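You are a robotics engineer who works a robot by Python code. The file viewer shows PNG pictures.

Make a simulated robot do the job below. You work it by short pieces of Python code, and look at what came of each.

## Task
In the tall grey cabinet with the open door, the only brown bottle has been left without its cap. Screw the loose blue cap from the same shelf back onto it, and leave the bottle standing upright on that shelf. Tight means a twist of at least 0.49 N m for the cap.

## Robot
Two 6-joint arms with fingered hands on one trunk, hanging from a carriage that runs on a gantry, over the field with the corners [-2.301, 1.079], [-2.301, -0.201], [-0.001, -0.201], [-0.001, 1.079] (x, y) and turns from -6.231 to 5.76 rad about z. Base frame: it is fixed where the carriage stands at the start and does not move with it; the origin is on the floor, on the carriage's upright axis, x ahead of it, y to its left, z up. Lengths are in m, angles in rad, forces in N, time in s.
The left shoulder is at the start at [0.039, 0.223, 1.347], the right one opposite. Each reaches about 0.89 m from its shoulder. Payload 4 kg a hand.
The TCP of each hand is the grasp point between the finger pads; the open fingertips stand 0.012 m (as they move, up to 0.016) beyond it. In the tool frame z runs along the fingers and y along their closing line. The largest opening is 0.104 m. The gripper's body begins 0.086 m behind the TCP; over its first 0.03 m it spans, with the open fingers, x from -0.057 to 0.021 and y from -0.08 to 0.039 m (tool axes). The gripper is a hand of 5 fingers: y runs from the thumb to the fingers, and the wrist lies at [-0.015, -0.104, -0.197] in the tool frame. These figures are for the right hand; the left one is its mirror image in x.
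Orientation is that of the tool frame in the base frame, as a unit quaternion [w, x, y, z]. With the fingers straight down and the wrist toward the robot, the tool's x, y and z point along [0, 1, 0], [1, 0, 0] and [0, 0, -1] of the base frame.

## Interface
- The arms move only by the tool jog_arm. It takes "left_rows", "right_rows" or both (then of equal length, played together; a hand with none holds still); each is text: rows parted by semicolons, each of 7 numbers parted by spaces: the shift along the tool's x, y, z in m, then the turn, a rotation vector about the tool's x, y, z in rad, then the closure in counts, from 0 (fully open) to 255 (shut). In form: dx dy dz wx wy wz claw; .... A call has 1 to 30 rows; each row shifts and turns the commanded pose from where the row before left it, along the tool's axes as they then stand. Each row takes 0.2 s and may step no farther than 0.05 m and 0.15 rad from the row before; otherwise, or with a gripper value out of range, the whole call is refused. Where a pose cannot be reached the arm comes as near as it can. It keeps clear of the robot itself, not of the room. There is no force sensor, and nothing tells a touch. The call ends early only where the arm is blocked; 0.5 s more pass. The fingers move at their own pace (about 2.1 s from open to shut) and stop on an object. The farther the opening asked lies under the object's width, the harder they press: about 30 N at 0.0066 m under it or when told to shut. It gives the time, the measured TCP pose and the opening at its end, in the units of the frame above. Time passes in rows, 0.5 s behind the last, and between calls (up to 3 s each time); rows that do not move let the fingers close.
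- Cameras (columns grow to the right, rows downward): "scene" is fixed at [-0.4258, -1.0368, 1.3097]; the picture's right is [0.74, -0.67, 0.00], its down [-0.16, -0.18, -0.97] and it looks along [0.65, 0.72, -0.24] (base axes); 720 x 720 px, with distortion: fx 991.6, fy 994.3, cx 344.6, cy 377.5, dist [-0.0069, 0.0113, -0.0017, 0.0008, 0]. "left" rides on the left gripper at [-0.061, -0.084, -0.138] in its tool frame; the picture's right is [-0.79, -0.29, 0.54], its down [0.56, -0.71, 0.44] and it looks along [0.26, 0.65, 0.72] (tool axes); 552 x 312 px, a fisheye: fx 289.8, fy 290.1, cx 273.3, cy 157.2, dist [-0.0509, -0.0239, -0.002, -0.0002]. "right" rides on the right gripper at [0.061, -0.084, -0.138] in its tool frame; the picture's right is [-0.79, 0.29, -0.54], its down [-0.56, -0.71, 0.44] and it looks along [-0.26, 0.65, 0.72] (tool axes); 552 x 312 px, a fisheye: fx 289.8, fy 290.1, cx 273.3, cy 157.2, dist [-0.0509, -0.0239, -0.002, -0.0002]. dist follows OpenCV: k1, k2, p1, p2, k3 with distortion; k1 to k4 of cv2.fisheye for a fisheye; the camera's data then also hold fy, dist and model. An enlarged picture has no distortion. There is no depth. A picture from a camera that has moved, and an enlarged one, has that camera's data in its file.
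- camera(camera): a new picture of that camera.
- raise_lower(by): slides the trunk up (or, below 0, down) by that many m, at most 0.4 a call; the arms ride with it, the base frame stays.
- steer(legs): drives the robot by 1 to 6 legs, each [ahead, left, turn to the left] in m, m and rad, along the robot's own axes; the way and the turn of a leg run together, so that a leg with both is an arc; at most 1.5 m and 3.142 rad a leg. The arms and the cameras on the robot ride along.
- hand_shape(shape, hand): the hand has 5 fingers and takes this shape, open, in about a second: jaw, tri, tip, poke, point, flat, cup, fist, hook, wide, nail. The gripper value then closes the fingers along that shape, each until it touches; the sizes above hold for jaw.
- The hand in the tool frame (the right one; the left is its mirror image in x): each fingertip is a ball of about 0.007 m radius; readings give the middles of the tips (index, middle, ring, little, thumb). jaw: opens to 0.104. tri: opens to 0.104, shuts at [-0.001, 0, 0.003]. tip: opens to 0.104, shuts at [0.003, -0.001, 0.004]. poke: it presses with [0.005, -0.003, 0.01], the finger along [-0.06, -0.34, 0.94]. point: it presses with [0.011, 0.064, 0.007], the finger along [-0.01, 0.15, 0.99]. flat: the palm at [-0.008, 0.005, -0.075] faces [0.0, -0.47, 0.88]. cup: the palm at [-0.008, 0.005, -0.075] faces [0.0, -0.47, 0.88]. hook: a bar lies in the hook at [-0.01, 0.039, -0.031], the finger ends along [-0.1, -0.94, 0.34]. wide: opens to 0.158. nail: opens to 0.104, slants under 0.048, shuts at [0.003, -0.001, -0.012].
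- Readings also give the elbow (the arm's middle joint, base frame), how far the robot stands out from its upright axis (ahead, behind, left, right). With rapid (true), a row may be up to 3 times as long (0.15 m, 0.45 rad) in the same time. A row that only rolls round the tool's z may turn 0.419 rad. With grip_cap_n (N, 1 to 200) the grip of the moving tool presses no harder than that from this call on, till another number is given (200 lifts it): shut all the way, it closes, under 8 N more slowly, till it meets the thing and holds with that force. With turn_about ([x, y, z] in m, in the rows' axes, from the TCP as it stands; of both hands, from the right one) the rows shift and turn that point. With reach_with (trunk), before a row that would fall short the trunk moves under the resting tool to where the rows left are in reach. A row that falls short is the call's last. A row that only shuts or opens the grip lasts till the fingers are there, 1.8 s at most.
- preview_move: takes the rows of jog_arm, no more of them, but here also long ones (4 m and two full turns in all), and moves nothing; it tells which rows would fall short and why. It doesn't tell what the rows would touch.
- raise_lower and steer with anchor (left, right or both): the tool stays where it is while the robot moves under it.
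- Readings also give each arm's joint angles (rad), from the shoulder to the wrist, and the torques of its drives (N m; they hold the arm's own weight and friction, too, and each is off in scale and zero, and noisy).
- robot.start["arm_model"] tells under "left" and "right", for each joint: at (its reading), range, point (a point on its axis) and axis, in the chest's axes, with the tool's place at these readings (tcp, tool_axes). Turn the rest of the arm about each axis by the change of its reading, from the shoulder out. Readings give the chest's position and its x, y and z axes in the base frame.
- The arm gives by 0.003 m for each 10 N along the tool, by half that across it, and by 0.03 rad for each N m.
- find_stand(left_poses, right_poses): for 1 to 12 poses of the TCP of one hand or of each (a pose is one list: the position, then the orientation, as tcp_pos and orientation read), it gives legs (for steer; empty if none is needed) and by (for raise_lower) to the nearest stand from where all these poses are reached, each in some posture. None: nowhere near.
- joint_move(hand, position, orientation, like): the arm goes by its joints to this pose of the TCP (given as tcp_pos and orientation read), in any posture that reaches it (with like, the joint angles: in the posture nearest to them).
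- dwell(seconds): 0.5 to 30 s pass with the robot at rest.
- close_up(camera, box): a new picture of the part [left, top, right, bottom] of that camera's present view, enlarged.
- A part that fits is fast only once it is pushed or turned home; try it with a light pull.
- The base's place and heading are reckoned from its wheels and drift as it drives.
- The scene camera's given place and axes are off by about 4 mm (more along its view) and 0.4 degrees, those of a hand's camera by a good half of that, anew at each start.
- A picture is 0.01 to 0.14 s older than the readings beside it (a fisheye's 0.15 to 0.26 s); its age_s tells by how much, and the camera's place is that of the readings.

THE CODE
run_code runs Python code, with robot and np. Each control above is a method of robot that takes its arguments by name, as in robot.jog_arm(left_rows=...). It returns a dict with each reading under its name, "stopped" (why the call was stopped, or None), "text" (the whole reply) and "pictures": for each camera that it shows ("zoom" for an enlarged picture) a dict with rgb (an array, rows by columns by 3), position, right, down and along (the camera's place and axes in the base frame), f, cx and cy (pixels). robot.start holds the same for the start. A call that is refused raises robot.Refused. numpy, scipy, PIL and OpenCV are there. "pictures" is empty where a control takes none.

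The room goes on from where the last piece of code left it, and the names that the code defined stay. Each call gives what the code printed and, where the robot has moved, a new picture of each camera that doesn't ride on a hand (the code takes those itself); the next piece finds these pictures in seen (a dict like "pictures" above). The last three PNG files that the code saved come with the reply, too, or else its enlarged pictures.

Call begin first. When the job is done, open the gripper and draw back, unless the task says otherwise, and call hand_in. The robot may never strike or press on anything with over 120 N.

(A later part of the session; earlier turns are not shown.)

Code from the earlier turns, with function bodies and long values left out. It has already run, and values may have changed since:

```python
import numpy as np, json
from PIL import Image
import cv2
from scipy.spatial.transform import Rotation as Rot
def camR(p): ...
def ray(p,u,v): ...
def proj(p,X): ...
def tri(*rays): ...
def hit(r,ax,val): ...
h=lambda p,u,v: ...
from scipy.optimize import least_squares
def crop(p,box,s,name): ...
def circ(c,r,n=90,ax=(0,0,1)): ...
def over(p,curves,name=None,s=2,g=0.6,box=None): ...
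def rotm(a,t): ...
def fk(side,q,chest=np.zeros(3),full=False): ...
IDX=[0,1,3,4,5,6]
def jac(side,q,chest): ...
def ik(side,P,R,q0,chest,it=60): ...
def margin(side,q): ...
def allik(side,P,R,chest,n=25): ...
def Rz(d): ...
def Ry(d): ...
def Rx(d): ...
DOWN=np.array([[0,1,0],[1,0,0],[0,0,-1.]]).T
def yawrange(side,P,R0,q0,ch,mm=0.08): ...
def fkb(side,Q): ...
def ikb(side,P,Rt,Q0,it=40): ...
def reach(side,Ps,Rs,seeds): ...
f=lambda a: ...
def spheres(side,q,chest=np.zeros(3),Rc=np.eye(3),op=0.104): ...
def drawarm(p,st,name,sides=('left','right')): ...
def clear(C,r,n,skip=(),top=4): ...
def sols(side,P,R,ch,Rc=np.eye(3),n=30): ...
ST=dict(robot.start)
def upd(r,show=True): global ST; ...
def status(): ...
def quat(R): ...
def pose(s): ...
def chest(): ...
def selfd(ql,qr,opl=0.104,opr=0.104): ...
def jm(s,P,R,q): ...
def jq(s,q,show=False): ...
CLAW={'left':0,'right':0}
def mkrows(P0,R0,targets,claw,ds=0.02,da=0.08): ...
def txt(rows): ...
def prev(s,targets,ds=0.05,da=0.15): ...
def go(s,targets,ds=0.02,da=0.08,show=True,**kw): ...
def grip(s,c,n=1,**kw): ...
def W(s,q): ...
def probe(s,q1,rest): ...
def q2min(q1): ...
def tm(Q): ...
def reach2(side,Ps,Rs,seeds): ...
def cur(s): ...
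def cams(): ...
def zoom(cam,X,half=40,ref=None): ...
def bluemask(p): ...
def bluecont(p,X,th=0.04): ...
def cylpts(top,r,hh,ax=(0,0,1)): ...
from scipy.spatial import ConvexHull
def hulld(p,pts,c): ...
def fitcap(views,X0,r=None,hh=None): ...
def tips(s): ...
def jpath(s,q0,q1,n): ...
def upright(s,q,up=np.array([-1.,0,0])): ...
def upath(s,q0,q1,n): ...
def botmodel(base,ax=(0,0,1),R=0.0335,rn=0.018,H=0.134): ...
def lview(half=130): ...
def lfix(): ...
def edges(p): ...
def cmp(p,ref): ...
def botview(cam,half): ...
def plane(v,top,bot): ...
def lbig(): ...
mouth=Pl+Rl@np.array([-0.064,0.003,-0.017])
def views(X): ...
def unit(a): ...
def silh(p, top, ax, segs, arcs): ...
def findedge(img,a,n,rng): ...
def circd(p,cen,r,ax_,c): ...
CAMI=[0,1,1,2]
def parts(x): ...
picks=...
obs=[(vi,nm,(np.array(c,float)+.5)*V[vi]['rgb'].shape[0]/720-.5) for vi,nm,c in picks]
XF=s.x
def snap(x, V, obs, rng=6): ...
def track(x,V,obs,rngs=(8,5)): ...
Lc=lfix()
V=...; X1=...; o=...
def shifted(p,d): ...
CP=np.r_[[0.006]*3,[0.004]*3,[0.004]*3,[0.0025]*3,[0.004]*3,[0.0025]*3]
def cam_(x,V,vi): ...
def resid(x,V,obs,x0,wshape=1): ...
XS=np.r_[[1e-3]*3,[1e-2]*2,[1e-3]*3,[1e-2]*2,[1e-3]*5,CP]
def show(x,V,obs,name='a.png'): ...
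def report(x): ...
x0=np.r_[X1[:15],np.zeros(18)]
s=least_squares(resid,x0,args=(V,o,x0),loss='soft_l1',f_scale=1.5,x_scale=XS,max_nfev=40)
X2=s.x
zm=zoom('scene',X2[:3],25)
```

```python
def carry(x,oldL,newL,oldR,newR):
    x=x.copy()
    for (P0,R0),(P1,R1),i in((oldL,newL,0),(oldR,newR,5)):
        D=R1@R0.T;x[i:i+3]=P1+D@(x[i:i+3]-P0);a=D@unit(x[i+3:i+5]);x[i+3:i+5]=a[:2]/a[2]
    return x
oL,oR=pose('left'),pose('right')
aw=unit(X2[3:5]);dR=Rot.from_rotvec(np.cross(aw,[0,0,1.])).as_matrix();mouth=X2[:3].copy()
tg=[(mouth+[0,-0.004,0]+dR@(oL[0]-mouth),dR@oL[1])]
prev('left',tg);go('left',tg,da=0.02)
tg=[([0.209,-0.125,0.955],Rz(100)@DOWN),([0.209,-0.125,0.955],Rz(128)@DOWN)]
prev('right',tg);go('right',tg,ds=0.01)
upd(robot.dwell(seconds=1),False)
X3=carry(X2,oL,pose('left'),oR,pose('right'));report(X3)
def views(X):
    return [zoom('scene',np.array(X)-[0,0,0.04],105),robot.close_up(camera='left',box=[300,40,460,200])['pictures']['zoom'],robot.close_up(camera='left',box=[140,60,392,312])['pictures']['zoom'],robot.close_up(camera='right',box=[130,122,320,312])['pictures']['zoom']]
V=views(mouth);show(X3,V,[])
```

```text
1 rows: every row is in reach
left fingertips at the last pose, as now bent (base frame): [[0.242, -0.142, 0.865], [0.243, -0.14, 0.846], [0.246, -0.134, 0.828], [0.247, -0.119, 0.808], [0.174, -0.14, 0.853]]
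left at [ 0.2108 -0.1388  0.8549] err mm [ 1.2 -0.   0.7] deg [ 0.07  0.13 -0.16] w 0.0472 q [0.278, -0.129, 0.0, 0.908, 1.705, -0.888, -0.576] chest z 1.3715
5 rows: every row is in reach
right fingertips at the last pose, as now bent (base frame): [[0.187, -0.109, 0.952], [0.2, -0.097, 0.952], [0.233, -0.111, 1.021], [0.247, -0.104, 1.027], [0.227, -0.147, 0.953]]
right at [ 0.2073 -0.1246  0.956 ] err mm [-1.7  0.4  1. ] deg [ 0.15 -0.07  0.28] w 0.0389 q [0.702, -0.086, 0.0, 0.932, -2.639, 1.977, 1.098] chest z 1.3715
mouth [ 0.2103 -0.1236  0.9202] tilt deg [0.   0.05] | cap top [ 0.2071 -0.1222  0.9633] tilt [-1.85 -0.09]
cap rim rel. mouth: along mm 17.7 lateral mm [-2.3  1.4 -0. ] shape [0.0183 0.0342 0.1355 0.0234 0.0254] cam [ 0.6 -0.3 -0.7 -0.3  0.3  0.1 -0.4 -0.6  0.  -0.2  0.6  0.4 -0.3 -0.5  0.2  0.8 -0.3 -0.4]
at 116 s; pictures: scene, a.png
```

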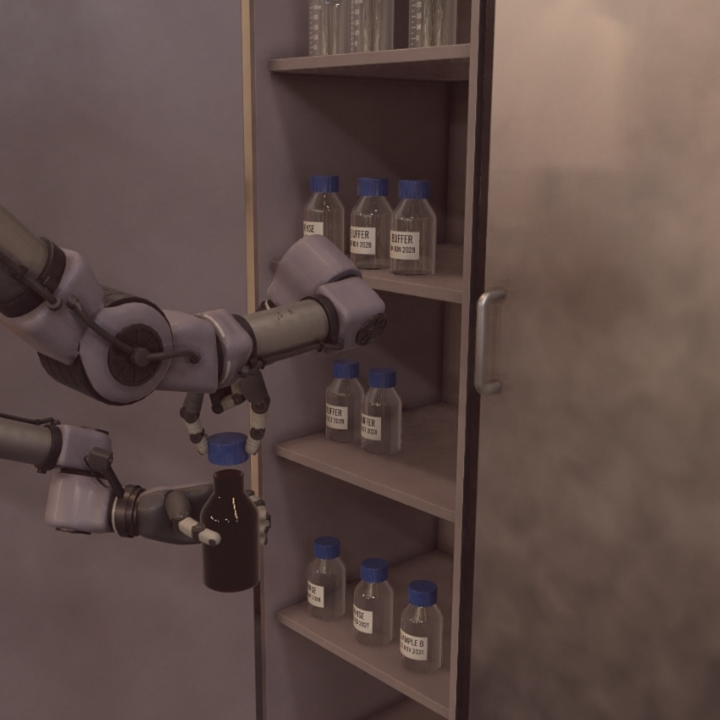

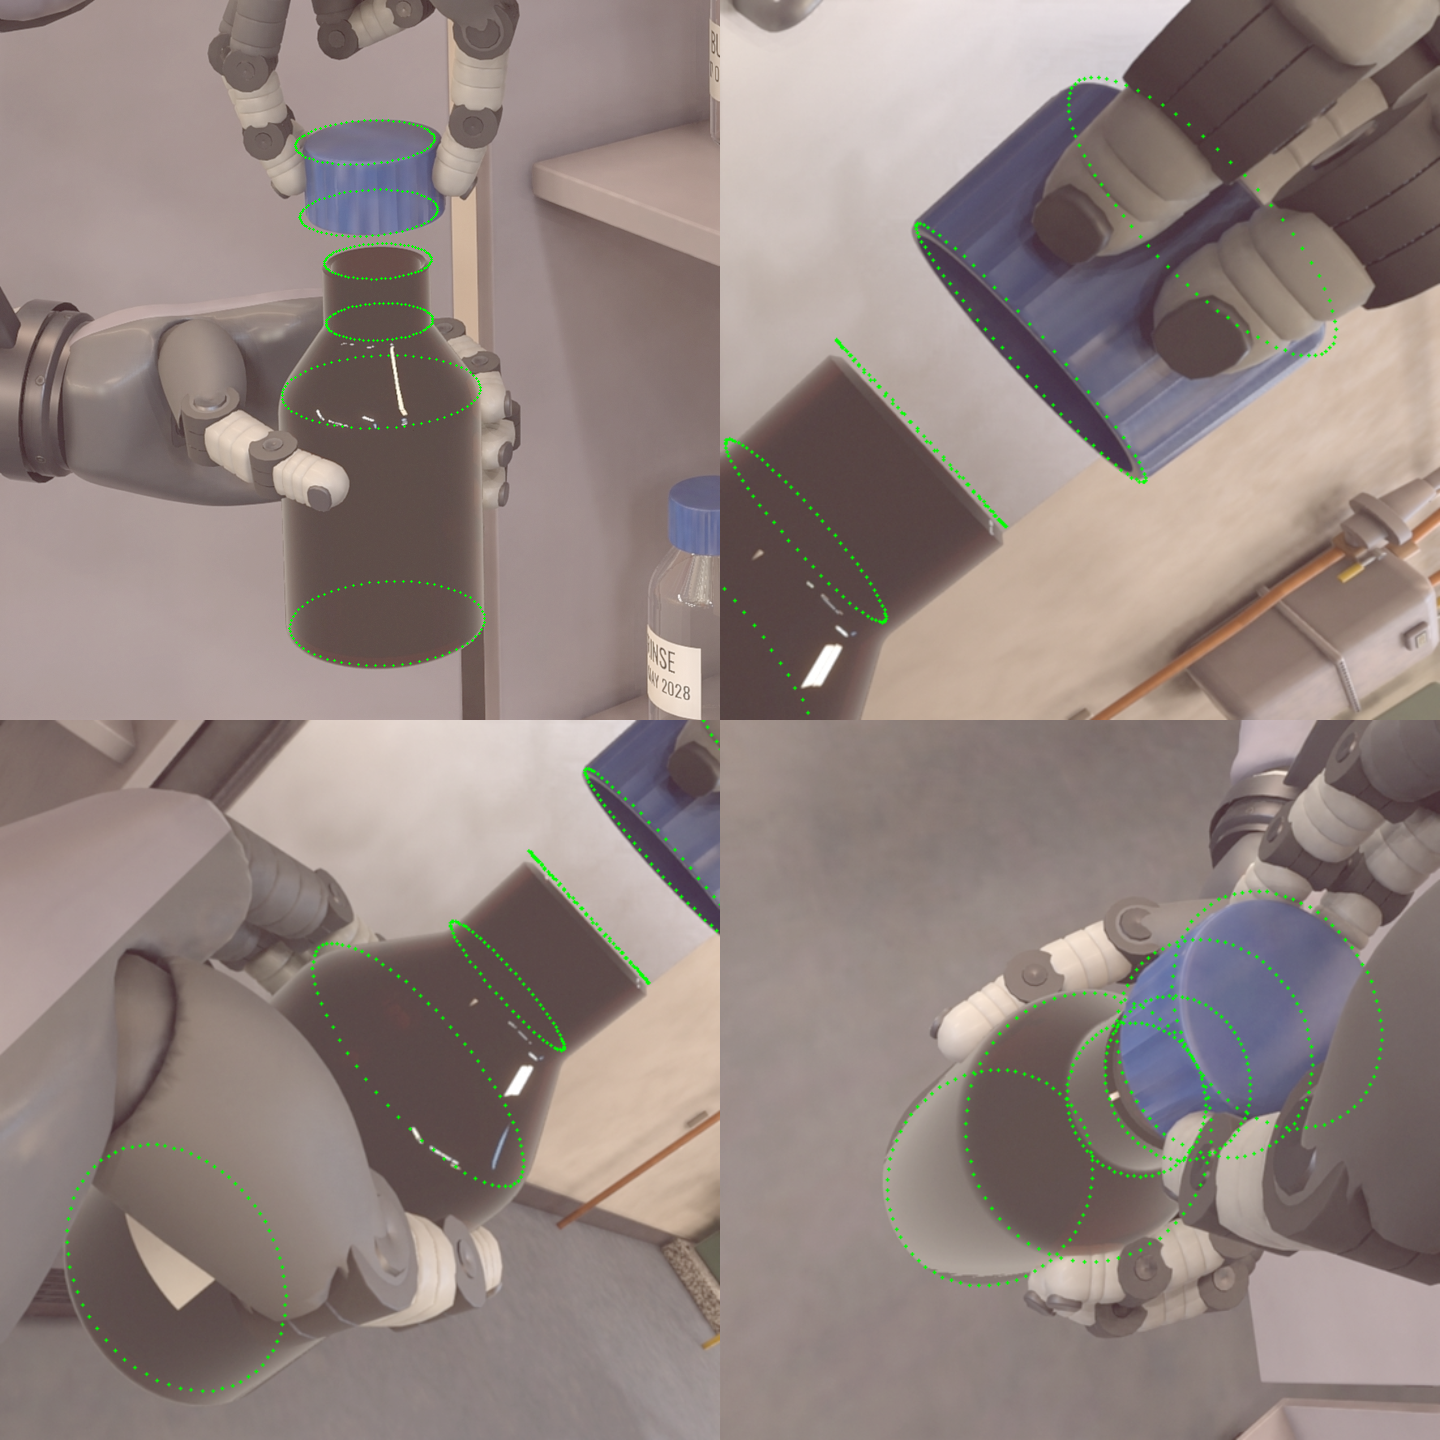

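```python
def mkobs(picks,V): return [(vi,nm,(np.array(c,float)+.5)*V[vi]['rgb'].shape[0]/720-.5) for vi,nm,c in picks]
def fitpicks(picks,V,x0):
    obs=mkobs(picks,V);x0=x0.copy()
    s=least_squares(resid,x0,args=(V,obs,x0,4),loss='soft_l1',f_scale=1.5,x_scale=XS,max_nfev=40);report(s.x)
    o=snap2(s.x,V,obs,4)
    s=least_squares(resid,s.x,args=(V,o,x0,6),loss='cauchy',f_scale=1.0,x_scale=XS,max_nfev=30);report(s.x);return s.x,o
def snap2(x,V,obs,rng=6):
    Pp=parts(x);out=[]
    for vi,nm,c in obs:
        p=cam_(x,V,vi)
        if isinstance(Pp[nm],tuple): U=proj(p,circ(Pp[nm][0],Pp[nm][1],181,Pp[nm][2]))
        else: U=proj(p,Pp[nm]);U=U[ConvexHull(U).vertices];U=np.vstack([U,U[:1]])
        A,B=U[:-1],U[1:];t=np.clip(((c[:,None]-A)*(B-A)).sum(2)/np.maximum(((B-A)**2).sum(1),1e-9),0,1);Q=A+t[...,None]*(B-A)
        i=np.linalg.norm(c[:,None]-Q,axis=2).argmin(1);a=Q[np.arange(len(c)),i];tt=(B-A)[i];tt/=np.linalg.norm(tt,axis=1)[:,None]
        img=cv2.GaussianBlur((255*(V[vi]['rgb']/255.)**0.6).astype(np.float32),(0,0),1.2)
        a=np.vstack([a,a+3*tt,a-3*tt]);tt=np.vstack([tt]*3)
        e,ok=findedge(img,a,np.stack([-tt[:,1],tt[:,0]],1),rng)
        if ok.any(): out.append((vi,nm,e[ok]))
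    return out
picks=[(0,'neck',[(324,280),(325,310),(429,275),(430,305),(377,246),(350,250),(402,248)]),
(0,'body',[(279,410),(284,560),(287,620),(482,560),(484,610),(385,668),(335,662),(440,659)]),
(0,'cap',[(306,205),(444,205),(372,120),(335,125),(410,122),(376,234),(335,231),(420,225)]),
(0,'captop',[(335,160),(372,162),(410,156)]),
(1,'neck',[(40,411),(85,375),(150,384),(200,437),(250,490),(250,572),(200,607)]),
(1,'cap',[(215,203),(270,150),(320,104),(360,83),(460,455),(520,411),(580,367)]),
(1,'capbot',[(197,245),(230,300),(290,375),(350,437),(405,477),(415,450),(370,380),(300,305),(240,248)]),
(2,'neck',[(475,188),(505,160),(560,170),(600,213),(630,246),(620,296),(580,326)]),
(2,'body',[(64,535),(74,585),(110,640),(160,676),(215,683),(260,658),(290,640),(285,265)]),
(3,'mouth',[(393,325),(391,360),(402,395),(430,425)]),
(3,'cap',[(450,222),(420,258),(401,300),(401,345),(420,385),(500,186),(545,178),(590,190)]),
(3,'captop',[(468,215),(457,260),(468,320),(500,370)]),
(3,'body',[(163,455),(172,505),(205,548),(255,563),(175,395),(205,360)])]
X4,o=fitpicks(picks,V,X3);show(X4,V,o);print(pose('right'),pose('left')[0])
```

```text
mouth [ 0.2087 -0.1225  0.9206] tilt deg [0.35 0.77] | cap top [ 0.2088 -0.1224  0.9639] tilt [ 0.08 -1.49]
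cap rim rel. mouth: along mm 18.1 lateral mm [ 0.   0.5 -0. ] shape [0.0184 0.0344 0.1354 0.0237 0.0252] cam [ 0.9 -0.5 -1.  -0.4  0.6  0.  -0.4  0.1 -1.6 -0.2  0.2  0.3  0.4  0.3  0.1  0.5 -0.2 -0.5]
mouth [ 0.2088 -0.1221  0.9186] tilt deg [0.09 0.74] | cap top [ 0.2088 -0.1219  0.9625] tilt [-0.79 -0.55]
cap rim rel. mouth: along mm 18.6 lateral mm [ 0.4  0.3 -0. ] shape [0.0184 0.0343 0.1354 0.0237 0.0253] cam [ 0.4 -0.5 -1.  -0.3 -0.1 -0.2 -0.3 -0.2 -0.3 -0.7  0.5  0.4  0.2  0.3 -0.   0.5 -0.2 -0.5]
(array([ 0.2075, -0.1244,  0.956 ]), array([[-0.785 , -0.6195,  0.0012],
       [-0.6195,  0.785 ,  0.0025],
       [-0.0025,  0.0012, -1.    ]])) [ 0.2107 -0.1386  0.8546]
at 116 s; pictures: a.png
```

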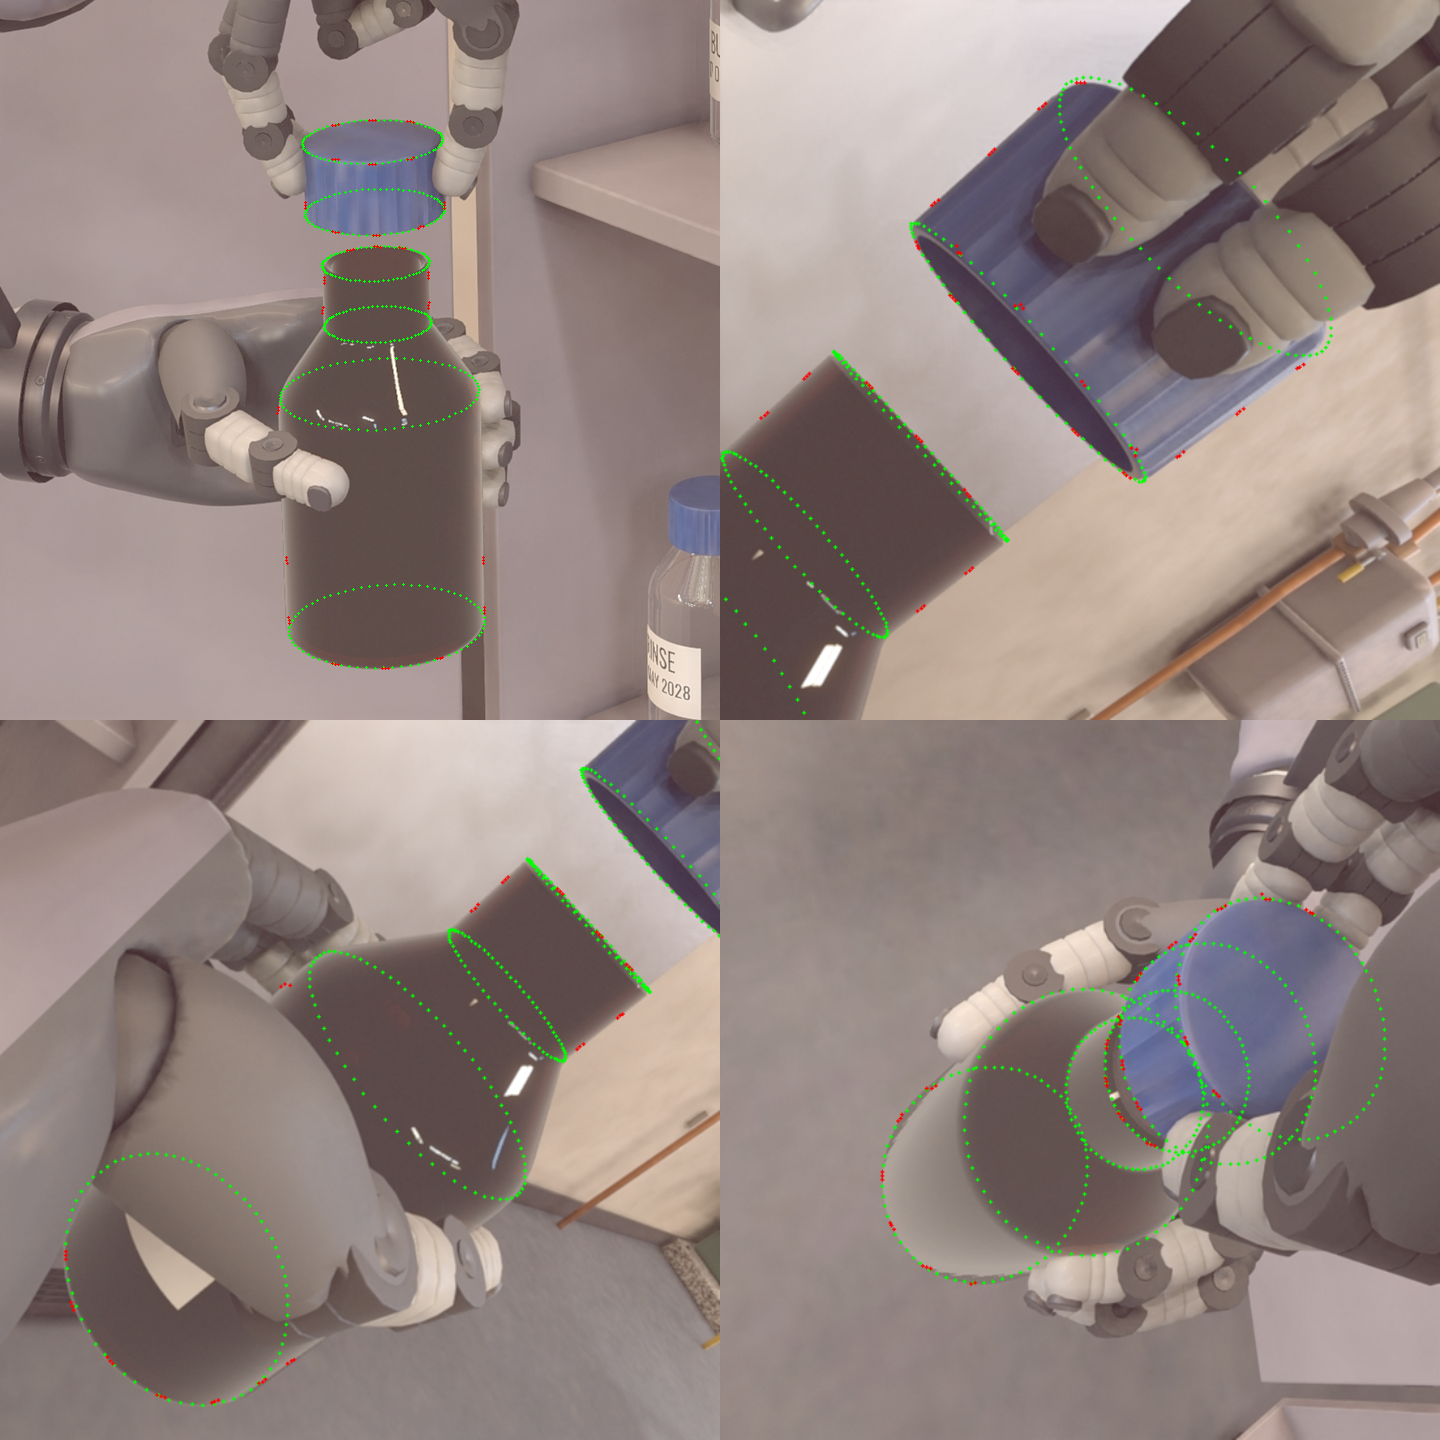

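```python
def rel(s,rows,**kw):
    r=upd(robot.jog_arm(**{s+'_rows':txt([list(x)+[CLAW[s]] for x in rows])},**kw),False)
    if r.get('stopped'): print(r['text'])
    return r
SB=[140,420,320,600]
def sfix(): return robot.close_up(camera='scene',box=SB)['pictures']['zoom']
def cross(prof,th,i0,step):
    i=i0
    while 0<i+step<len(prof)-1 and (prof[i+step]-th)*(prof[i0]-th)>0: i+=step
    return i+step*(th-prof[i])/(prof[i+step]-prof[i]+1e-9)
def heights(z):
    g=cv2.GaussianBlur(z['rgb'].astype(np.float32).mean(2),(0,0),1.0);b=bluemask(z)
    col=g[:,345:375].mean(1);bot=cross(col,(col[600]+col[705])/2,600,1)
    cb=b[:,335:365].mean(1);i=int(np.argmax(cb[:320]));capb=cross(cb,0.02,i,1);capt=cross(cb,0.02,i,-1)
    return np.array([capt,capb,bot])
MM=1.19/ (991.6*4)*1000/np.cos(np.radians(19))
z0=sfix();H0=heights(z0);print(H0,MM)
LOG=[];tot=0
for d in [0.012,0.010,0.003,0.003,0.002,0.002]:
    n=int(np.ceil(d/0.003));rel('right',[[0,0,d/n,0,0,0]]*n+[[0]*6]);tot+=d
    z=sfix();Hh=heights(z);LOG.append(z)
    print('cmd %.1f'%(tot*1000),'captop,capbot,bottle mm',((Hh-H0)*MM).round(2),'tcp',pose('right')[0],pose('left')[0],ST['right_joint torques'],ST['left_joint torques'])
    if (Hh[2]-H0[2])*MM>0.5: break
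Image.fromarray(np.hstack([over(z0,[],s=1),over(z,[],s=1)])).save('a.png')
def lcap(): return robot.close_up(camera='left',box=[270,60,430,220])['pictures']['zoom']
Image.fromarray(over(lcap(),[],s=1)).save('b.png')
```

```text
[ 51.0489 182.1678 687.8773] 0.31730753595505695
cmd 12.0 captop,capbot,bottle mm [12.76 13.16 -0.04] tcp [ 0.2081 -0.1254  0.9447] [ 0.2108 -0.1386  0.8547] [21.38, -1.83, -0.5, 5.64, 1.14, 0.43, 0.02] [12.55, -5.5, 0.1, 8.46, 0.99, -0.52, 0.01]
cmd 22.0 captop,capbot,bottle mm [21.56 20.44  0.83] tcp [ 0.2095 -0.1235  0.9359] [ 0.2095 -0.1377  0.8544] [20.74, -1.6, -0.43, 4.47, 0.71, 0.02, -0.04] [13.8, -6.48, 0.09, 9.91, 1.26, -0.74, 0.1]
at 119 s; pictures: scene, a.png, b.png
```

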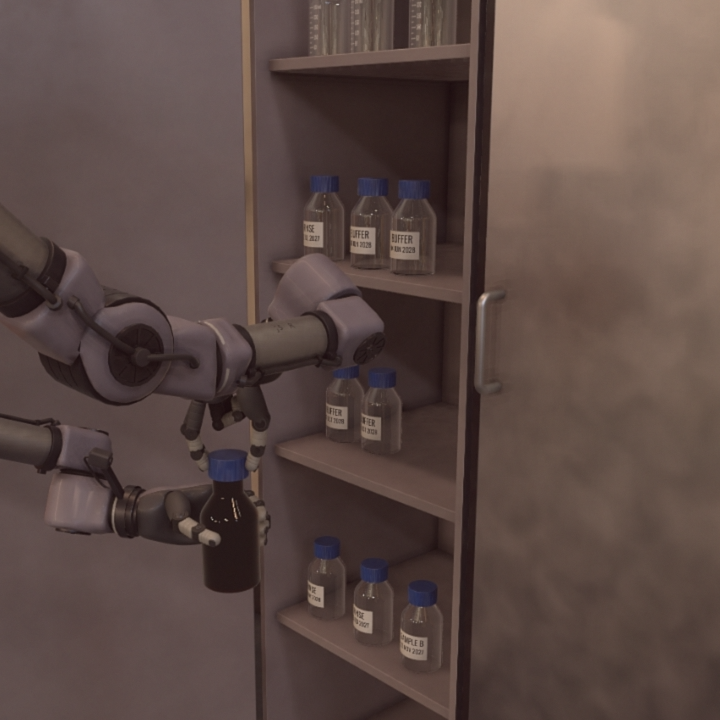

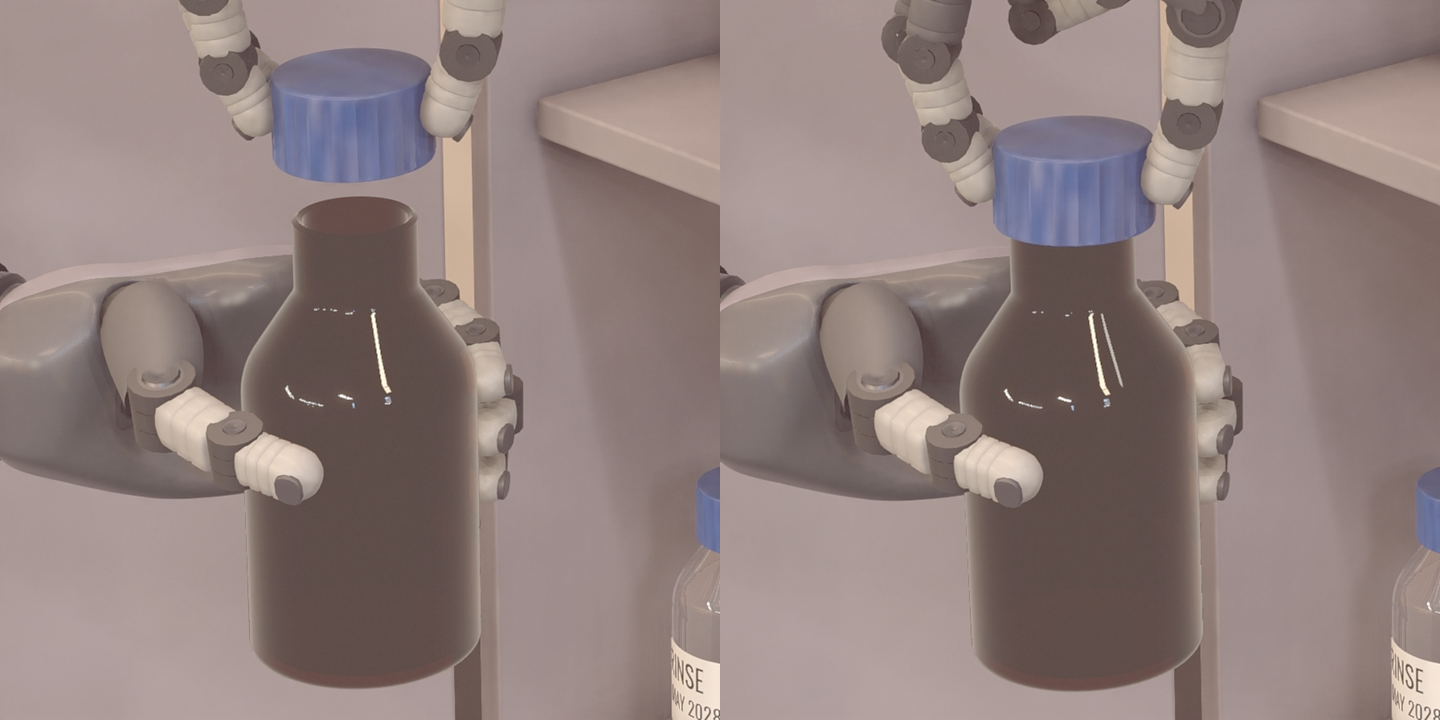

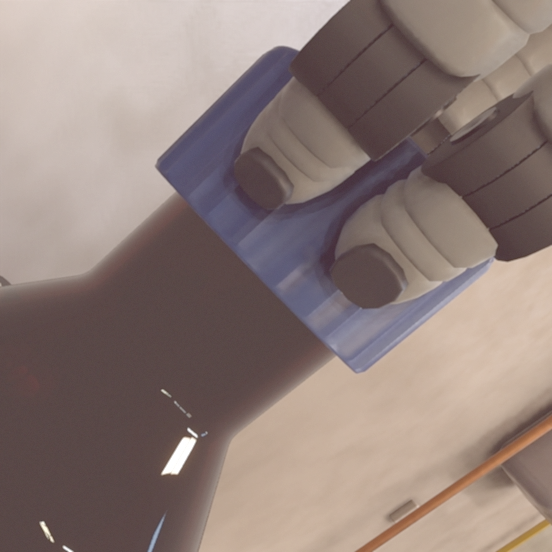

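```python
def tq(n=6):
    A=[];B=[]
    for i in range(n):
        upd(robot.dwell(seconds=0.5),False);A.append(ST['left_joint torques']);B.append(ST['right_joint torques'])
    return np.mean(A,0),np.mean(B,0)
TL1,TR1=tq(6);print(TL1,TR1)
z=sfix();print(((heights(z)-H0)*MM).round(2),pose('right'),ST['right_fingertips'])
zs1=robot.close_up(camera='scene',box=[195,440,265,510])['pictures']['zoom']
zl1=robot.close_up(camera='left',box=[315,70,435,190])['pictures']['zoom']
zr1=robot.close_up(camera='right',box=[190,150,320,280])['pictures']['zoom']
Image.fromarray(np.hstack([over(zs1,[],s=1),cv2.resize(over(zl1,[],s=1),(720,720))])).save('a.png');Image.fromarray(over(zr1,[],s=1)).save('b.png')
```

```text
[13.6317 -6.4517  0.0667  9.7567  1.4017 -0.7233  0.0817] [20.1617 -1.32   -0.4317  4.81    0.7033  0.15    0.0117]
[21.41 19.94  0.56] (array([ 0.2097, -0.1233,  0.936 ]), array([[-0.785 , -0.6195,  0.0006],
       [-0.6195,  0.785 ,  0.0044],
       [-0.0032,  0.0031, -1.    ]])) [[0.0091, 0.0263, 0.004], [-0.0099, 0.0259, 0.0044], [-0.0273, -0.004, -0.065], [-0.0429, -0.0074, -0.0707], [-0.0001, -0.0283, 0.003]]
at 122 s; pictures: scene, a.png, b.png
```

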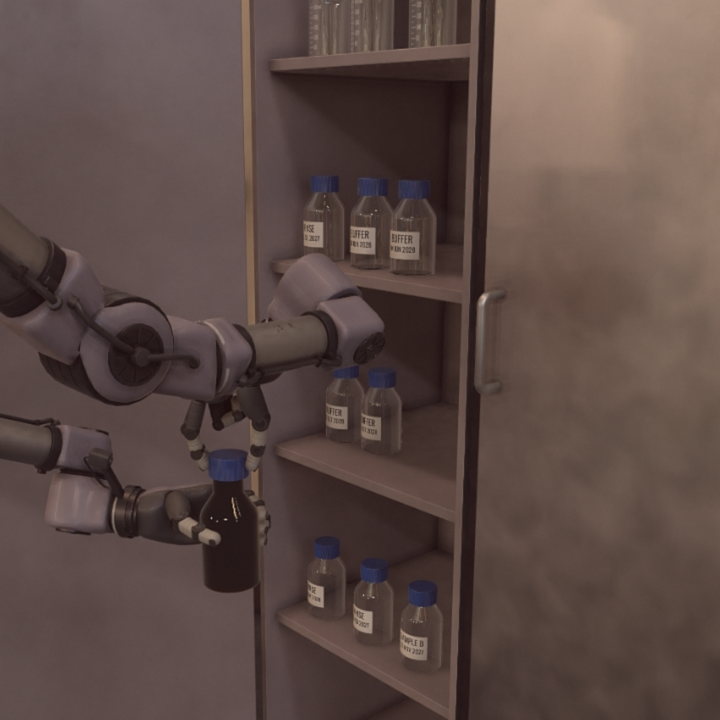

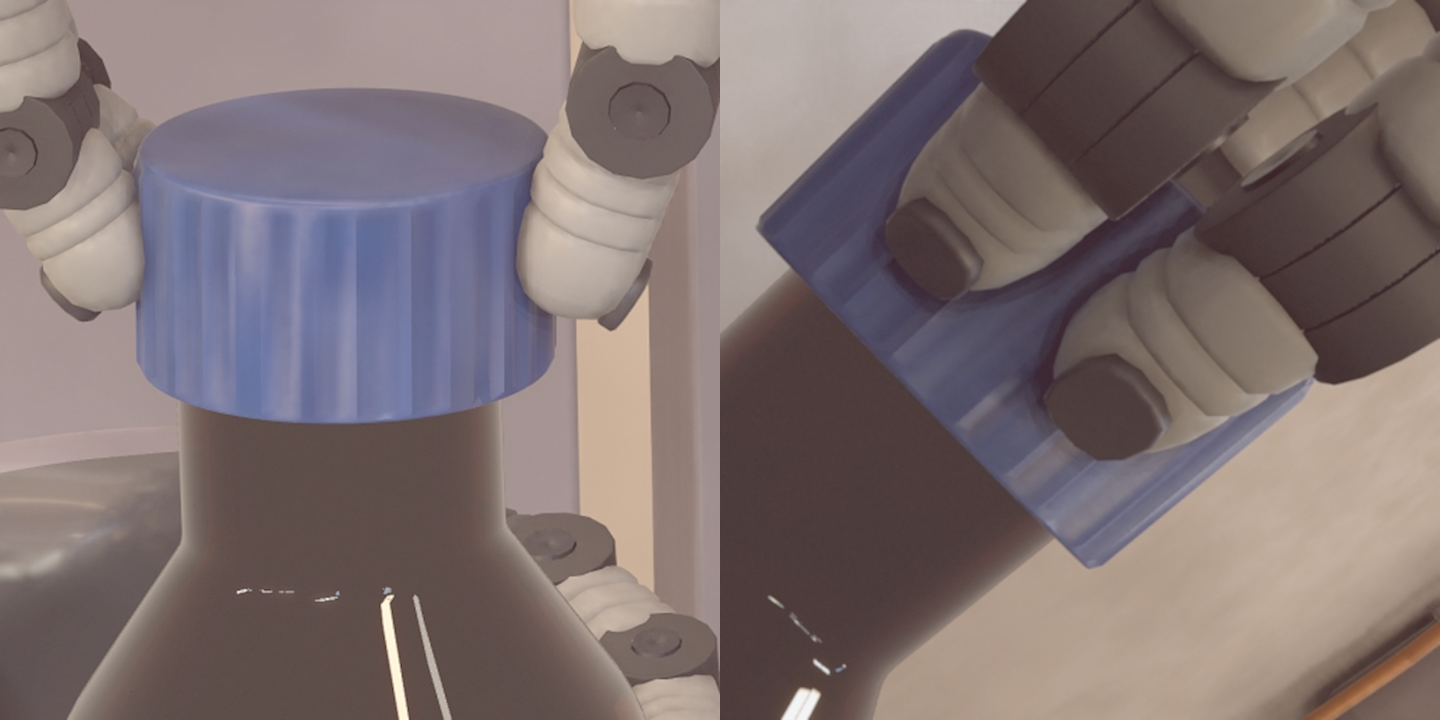

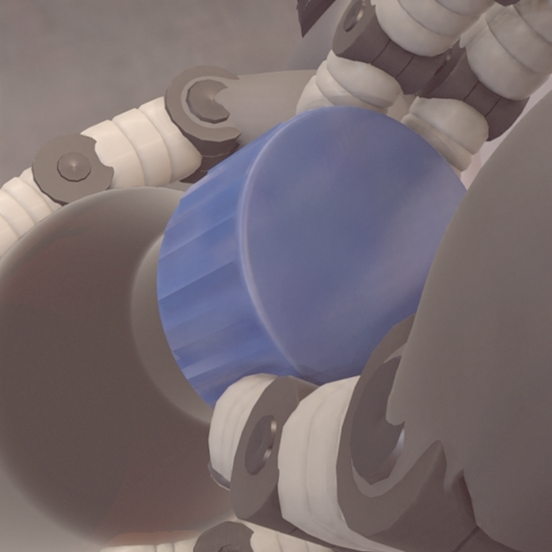

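```python
V5=[zs1,zl1,robot.close_up(camera='left',box=[140,60,392,312])['pictures']['zoom'],zr1,sfix()]
CAMI=[0,1,1,2,0]
k=720/552
picks=[(0,'neck',[(180,420),(181,470),(183,515),(501,420),(503,470),(505,510)]),
(0,'cap',[(137,330),(137,352),(555,335),(554,355),(350,88),(250,97),(450,97),(180,120),(510,118),(345,423),(250,415),(440,413),(170,390),(520,386)]),
(0,'captop',[(200,196),(270,206),(350,208),(430,202),(490,188)]),
(1,'neck',[(15,322),(55,285),(305,555),(250,597),(200,638)]),
(1,'cap',[(55,195),(110,135),(170,75),(205,42),(400,545),(470,485),(550,420)]),
(1,'capbot',[(50,245),(120,320),(200,398),(280,478),(350,552)]),
(2,'body',[(64,535),(74,585),(110,640),(160,676),(215,683),(260,658),(290,640),(285,265)]),
(3,'cap',[(a*k,b*k) for a,b in[(240,146),(195,182),(165,230),(157,285),(170,345),(198,395),(300,113),(350,107),(410,128),(450,165)]]),
(3,'captop',[(a*k,b*k) for a,b in[(255,160),(241,215),(246,280),(268,335)]]),
(4,'body',[(240,385),(245,550),(249,630),(480,560),(482,630),(365,691),(300,682),(430,680)])]
x0=X4.copy();x0[7]-=0.0195
X5,o5=fitpicks(picks,V5,x0);show(X5,V5,o5)
q=np.array(ST['left_joint angles']);J=jac('left',q,np.zeros(3))[0];print(J)
```

```text
mouth [ 0.2089 -0.1219  0.9184] tilt deg [0.17 1.17] | cap top [ 0.2108 -0.1214  0.9422] tilt [1.89 0.79]
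cap rim rel. mouth: along mm -0.8 lateral mm [ 1.1  0.2 -0. ] shape [0.0183 0.0346 0.1354 0.0239 0.0247] cam [ 0.3 -0.4 -0.8 -0.3 -0.2  0.1 -0.5 -0.2 -0.6 -0.3  0.4  0.2 -0.   0.6 -0.3  0.1 -0.1 -0.5]
mouth [ 0.2085 -0.1222  0.9185] tilt deg [0.25 1.21] | cap top [ 0.2106 -0.1221  0.9424] tilt [1.92 0.42]
cap rim rel. mouth: along mm -1.0 lateral mm [ 1.2 -0.1 -0. ] shape [0.0185 0.0344 0.1354 0.0237 0.0249] cam [-0.3 -0.4  0.3 -0.2 -0.9  0.3  0.3  0.1  0.5 -0.4  0.6  0.   0.2  0.8 -0.1 -0.   0.  -0.5]
[[ 0.5186  0.0785  0.2266  0.0766  0.1777  0.0096]
 [ 0.      0.6292  0.0359 -0.0205  0.0905  0.0052]
 [ 0.4745 -0.274   0.357   0.1913 -0.1013  0.0367]
 [ 0.      0.9613 -0.0349 -0.9225  0.3855 -0.5964]
 [-1.      0.     -0.9919  0.0788  0.2398  0.8015]
 [ 0.      0.2754  0.1218  0.378   0.891   0.0423]]
at 122 s; pictures: a.png
```

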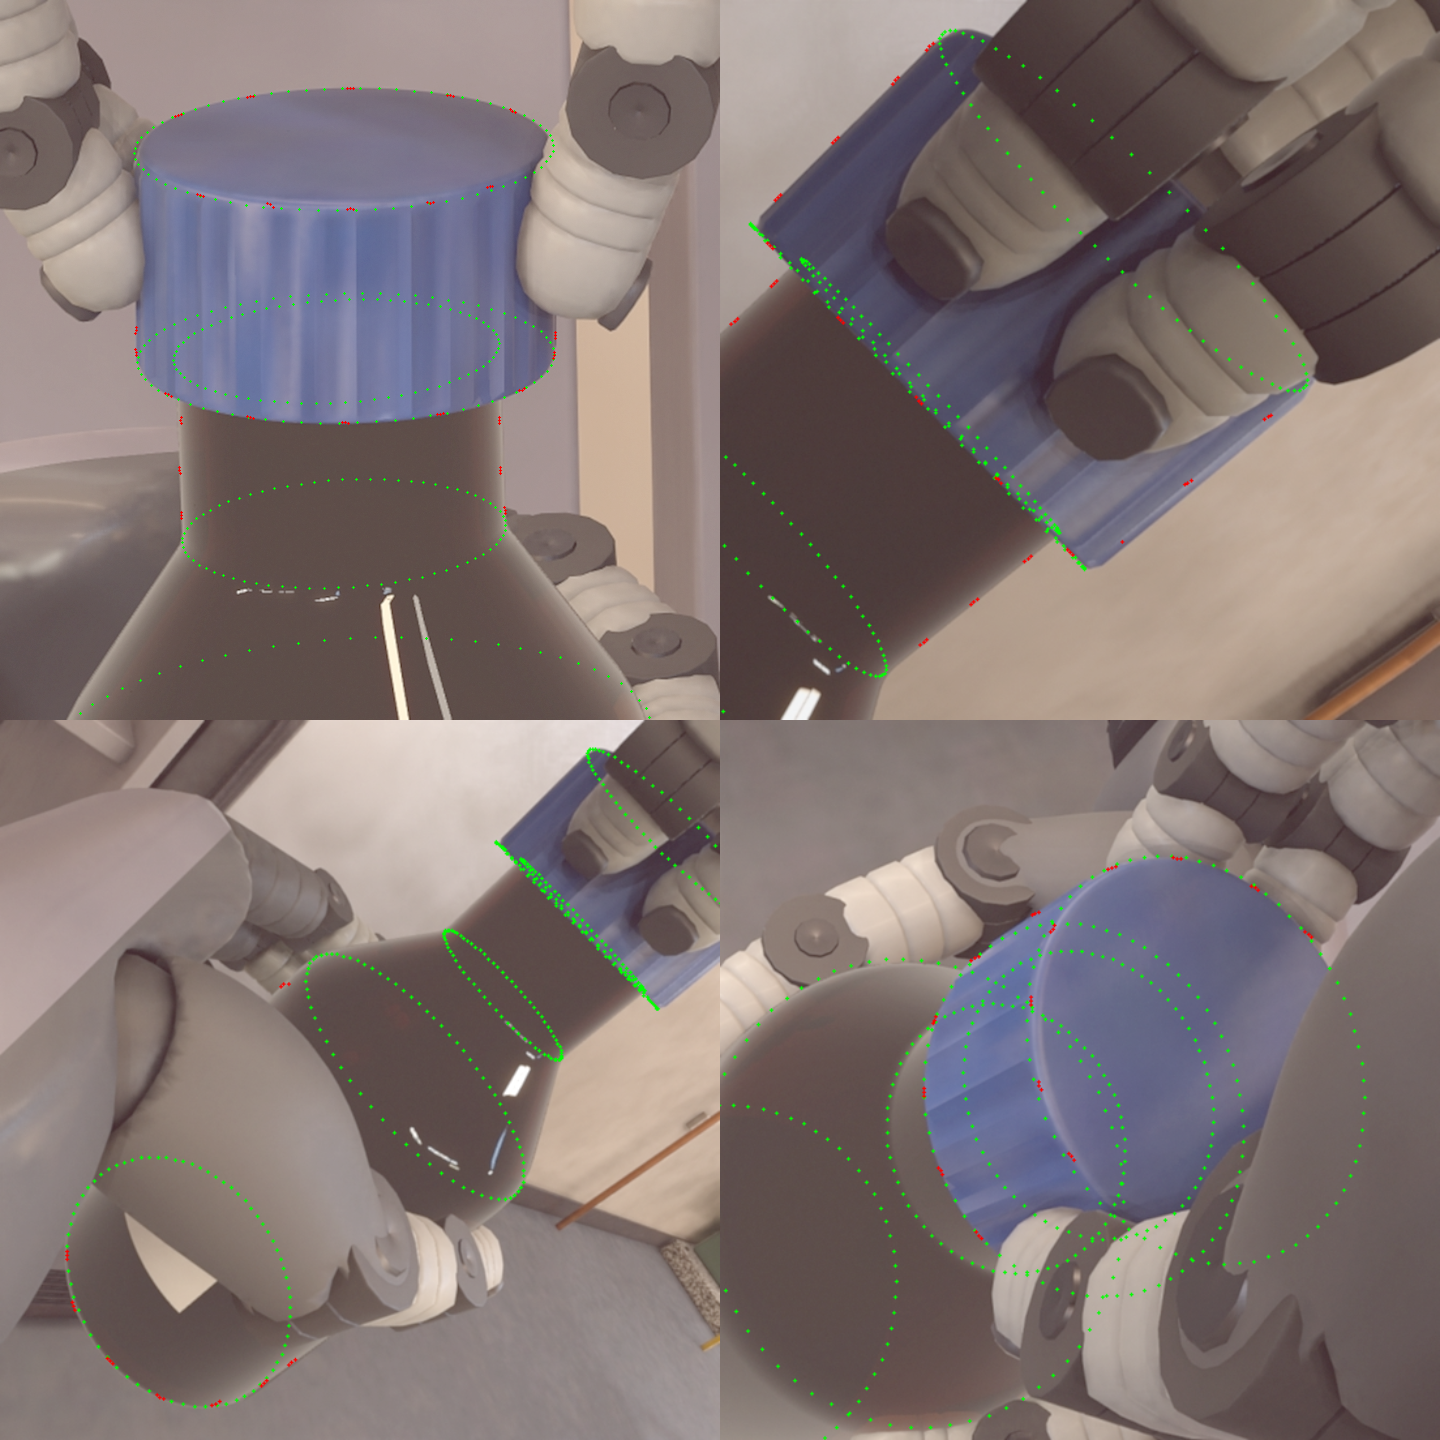

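```python
def views5():
    cu=lambda c,b:robot.close_up(camera=c,box=b)['pictures']['zoom']
    return [cu('scene',[195,440,265,510]),cu('left',[315,70,435,190]),cu('left',[140,60,392,312]),cu('right',[190,150,320,280]),sfix()]
OBS5=mkobs(picks,V5)
def retrack(x,V,obs,rngs=(16,8,4)):
    xp=x.copy()
    for rng in rngs:
        o=snap2(x,V,obs,rng)
        x=least_squares(resid,x,args=(V,o,xp,8),loss='soft_l1' if rng>5 else 'cauchy',f_scale=1.5,x_scale=XS,max_nfev=20).x
    report(x);return x,o
def wrel(s,d,n=1,**kw):
    R=pose(s)[1];v=R.T@np.array(d)/n;return rel(s,[list(v)+[0,0,0]]*n+[[0]*6],**kw)
wrel('right',[0,0,0.0035],2)
wrel('right',[-0.0011,0,0])
TL0,TR0=tq(4);print(TL0,TR0,'\n dL',TL1-TL0)
print('wrench on left',np.linalg.lstsq(J[:3].T,-(TL1-TL0)[IDX],rcond=None)[0])
V5=views5();x0=X5.copy();x0[5:8]+=[-0.0015,0,0.002];x0[2]+=0.0005
X6,o6=retrack(x0,V5,OBS5);show(X6,V5,o6)
```

```text
[12.49   -5.5275  0.0925  8.5525  0.985  -0.5125  0.0175] [21.645  -1.9425 -0.3925  5.24    1.115   0.365   0.0425] 
 dL [ 1.1417 -0.9242 -0.0258  1.2042  0.4167 -0.2108  0.0642]
wrench on left [ 0.1626  0.159  -2.837 ]
mouth [ 0.2091 -0.1208  0.9187] tilt deg [0.16 1.42] | cap top [ 0.2088 -0.1215  0.9443] tilt [-0.44  0.35]
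cap rim rel. mouth: along mm 0.2 lateral mm [-0.1 -0.8  0. ] shape [0.0183 0.0343 0.1354 0.0237 0.0254] cam [ 0.6 -0.5 -1.1 -0.4  0.4 -0.1 -0.9 -1.   0.1 -0.1  0.4  0.5 -0.1 -1.1  0.4  0.9 -0.2 -0.3]
at 126 s; pictures: scene, a.png
```

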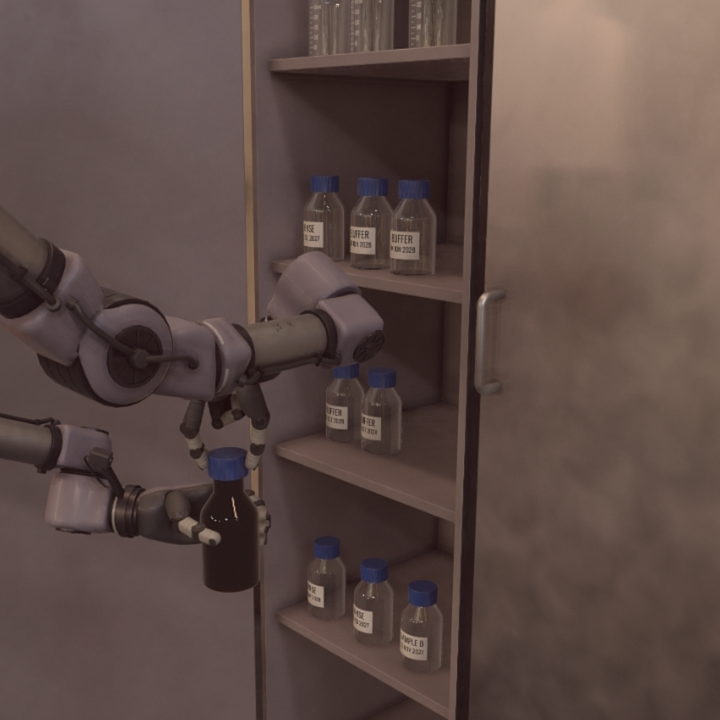

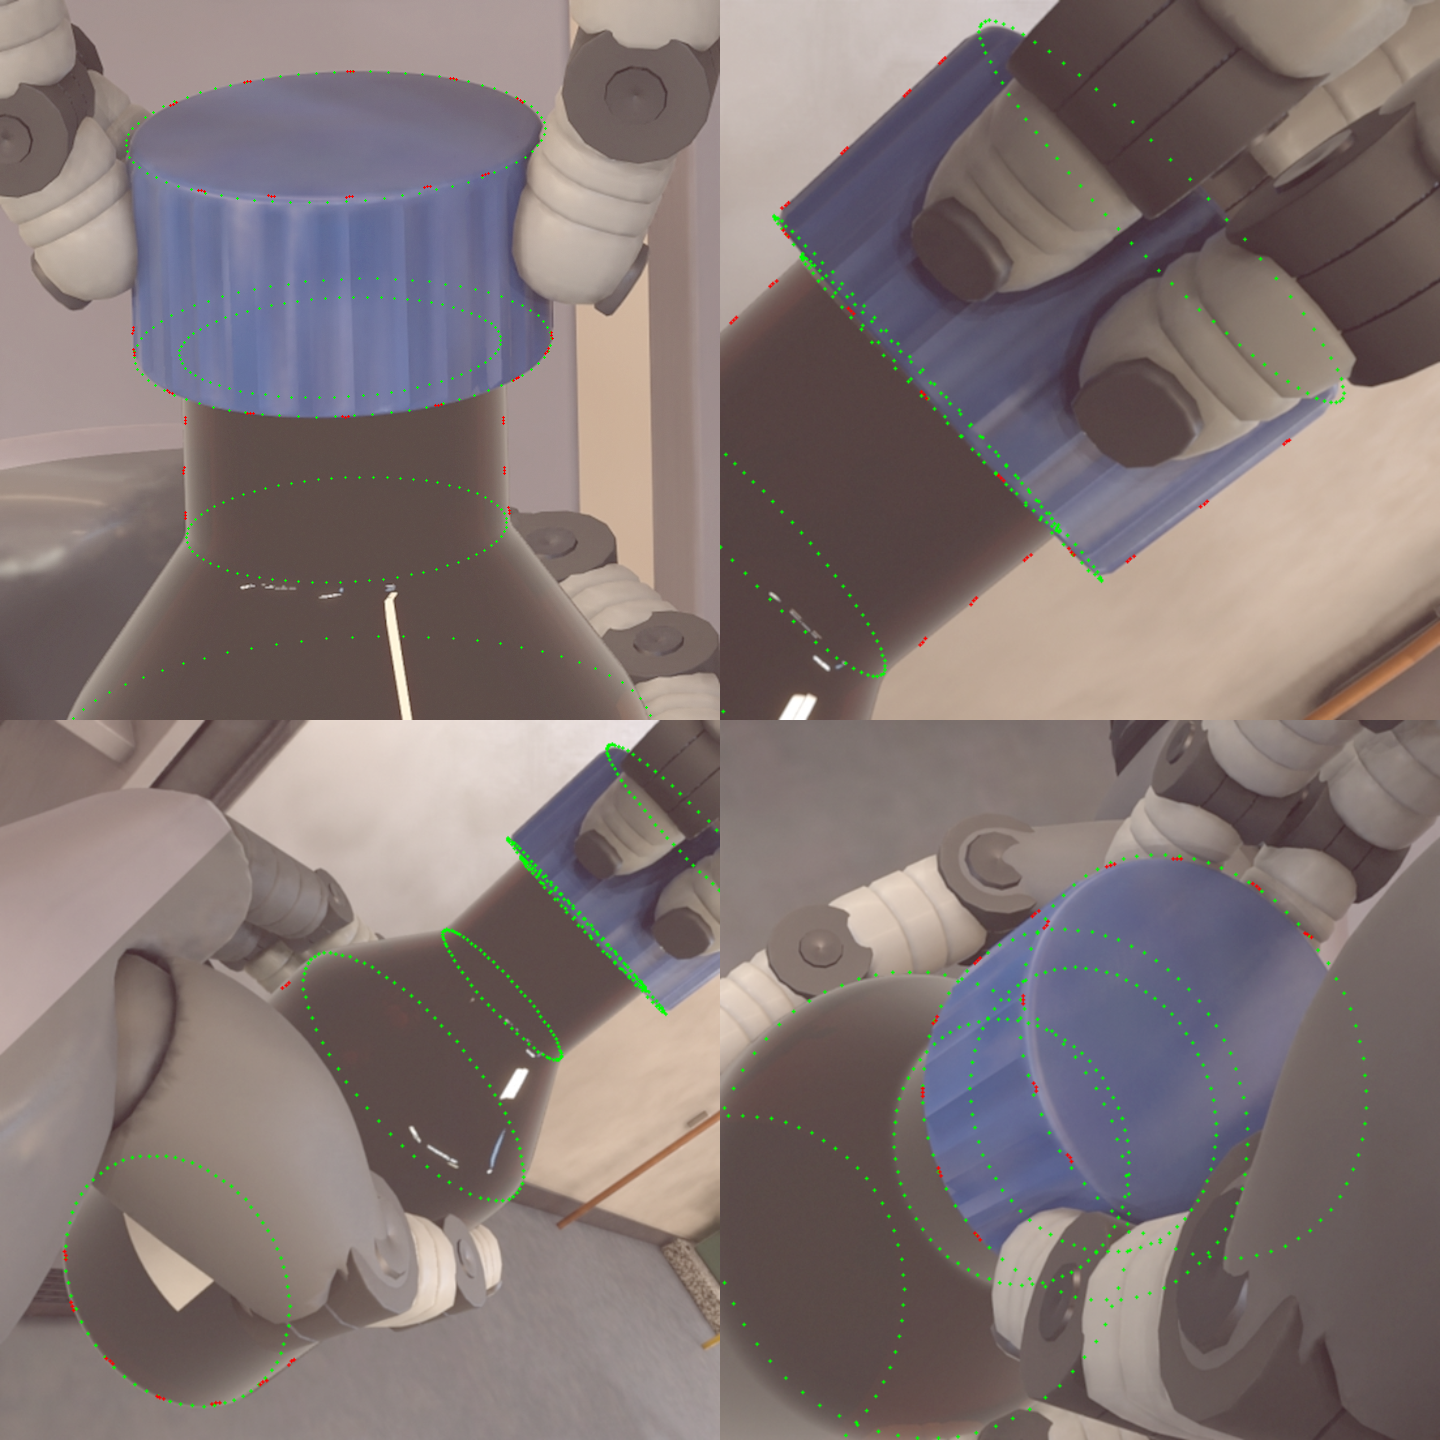

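```python
def Fz(T=None):
    T=np.array(ST['left_joint torques']) if T is None else T
    w=1/np.array([0.35,0.3,0.12,0.05,0.05,0.03]);J=jac('left',np.array(ST['left_joint angles']),np.zeros(3))[0].copy()
    Pl=pose('left')[0];r_=X6[:3]-Pl;Jp=J[:3]+np.cross(J[3:].T,r_).T
    A=np.vstack([Jp,J[5]]).T;return np.linalg.lstsq(np.vstack([A*w[:,None],np.diag([0.1,0.1,0.02,0.5])]),np.r_[-(T-TL0)[IDX]*w,np.zeros(4)],rcond=None)[0]
wrel('right',[0.0003,0.0007,0])
z=sfix();Hs=heights(z);tot=0
for i in range(12):
    wrel('right',[0,0,-0.0015]);tot+=1.5
    z=sfix();Hh=heights(z);F=Fz()
    print('cmd %.1f'%tot,((Hh-Hs)*MM/1.05).round(2),'F',F.round(2),pose('right')[0])
    if F[2]<-2.0: break
V5=views5()
Image.fromarray(np.hstack([over(V5[0],[],s=1),cv2.resize(over(V5[1],[],s=1),(720,720))])).save('a.png')
```

```text
cmd 1.5 [ 0.79  0.44 -0.03] F [-0.08  0.17 -0.    0.01] [ 0.2085 -0.123   0.9365]
cmd 3.0 [ 2.17  1.46 -0.02] F [ 0.27 -0.09 -0.08 -0.04] [ 0.2081 -0.1221  0.9351]
cmd 4.5 [4.14 4.03 0.08] F [ 0.05 -0.02 -0.04 -0.  ] [ 0.2083 -0.1219  0.9327]
cmd 6.0 [ 5.39  4.87 -0.03] F [-0.04  0.08  0.03 -0.01] [ 0.2078 -0.1238  0.9317]
cmd 7.5 [6.04 6.17 0.1 ] F [ 0.24  0.01 -0.1  -0.05] [ 0.2085 -0.1234  0.9321]
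cmd 9.0 [7.61 7.92 0.14] F [ 0.82 -0.59 -0.26 -0.11] [ 0.2084 -0.1236  0.9294]
cmd 10.5 [9.34 9.6  0.21] F [-1.37  0.17  0.22  0.2 ] [ 0.2076 -0.123   0.9271]
cmd 12.0 [10.47 10.8   0.14] F [-0.23 -0.37 -0.07  0.  ] [ 0.2072 -0.1232  0.9259]
cmd 13.5 [12.44 12.69  0.23] F [-0.37 -0.36 -0.11  0.07] [ 0.2071 -0.1233  0.9246]
cmd 15.0 [13.62 13.51  0.13] F [ 0.68 -0.31 -0.23 -0.16] [ 0.2082 -0.1232  0.9217]
cmd 16.5 [16.05 15.74  0.23] F [-1.45  0.12  0.62  0.11] [ 0.2076 -0.123   0.9217]
cmd 18.0 [16.43 16.14  0.67] F [ 0.99 -1.37 -0.99 -0.06] [ 0.207  -0.1235  0.9194]
at 138 s; pictures: scene, a.png
```

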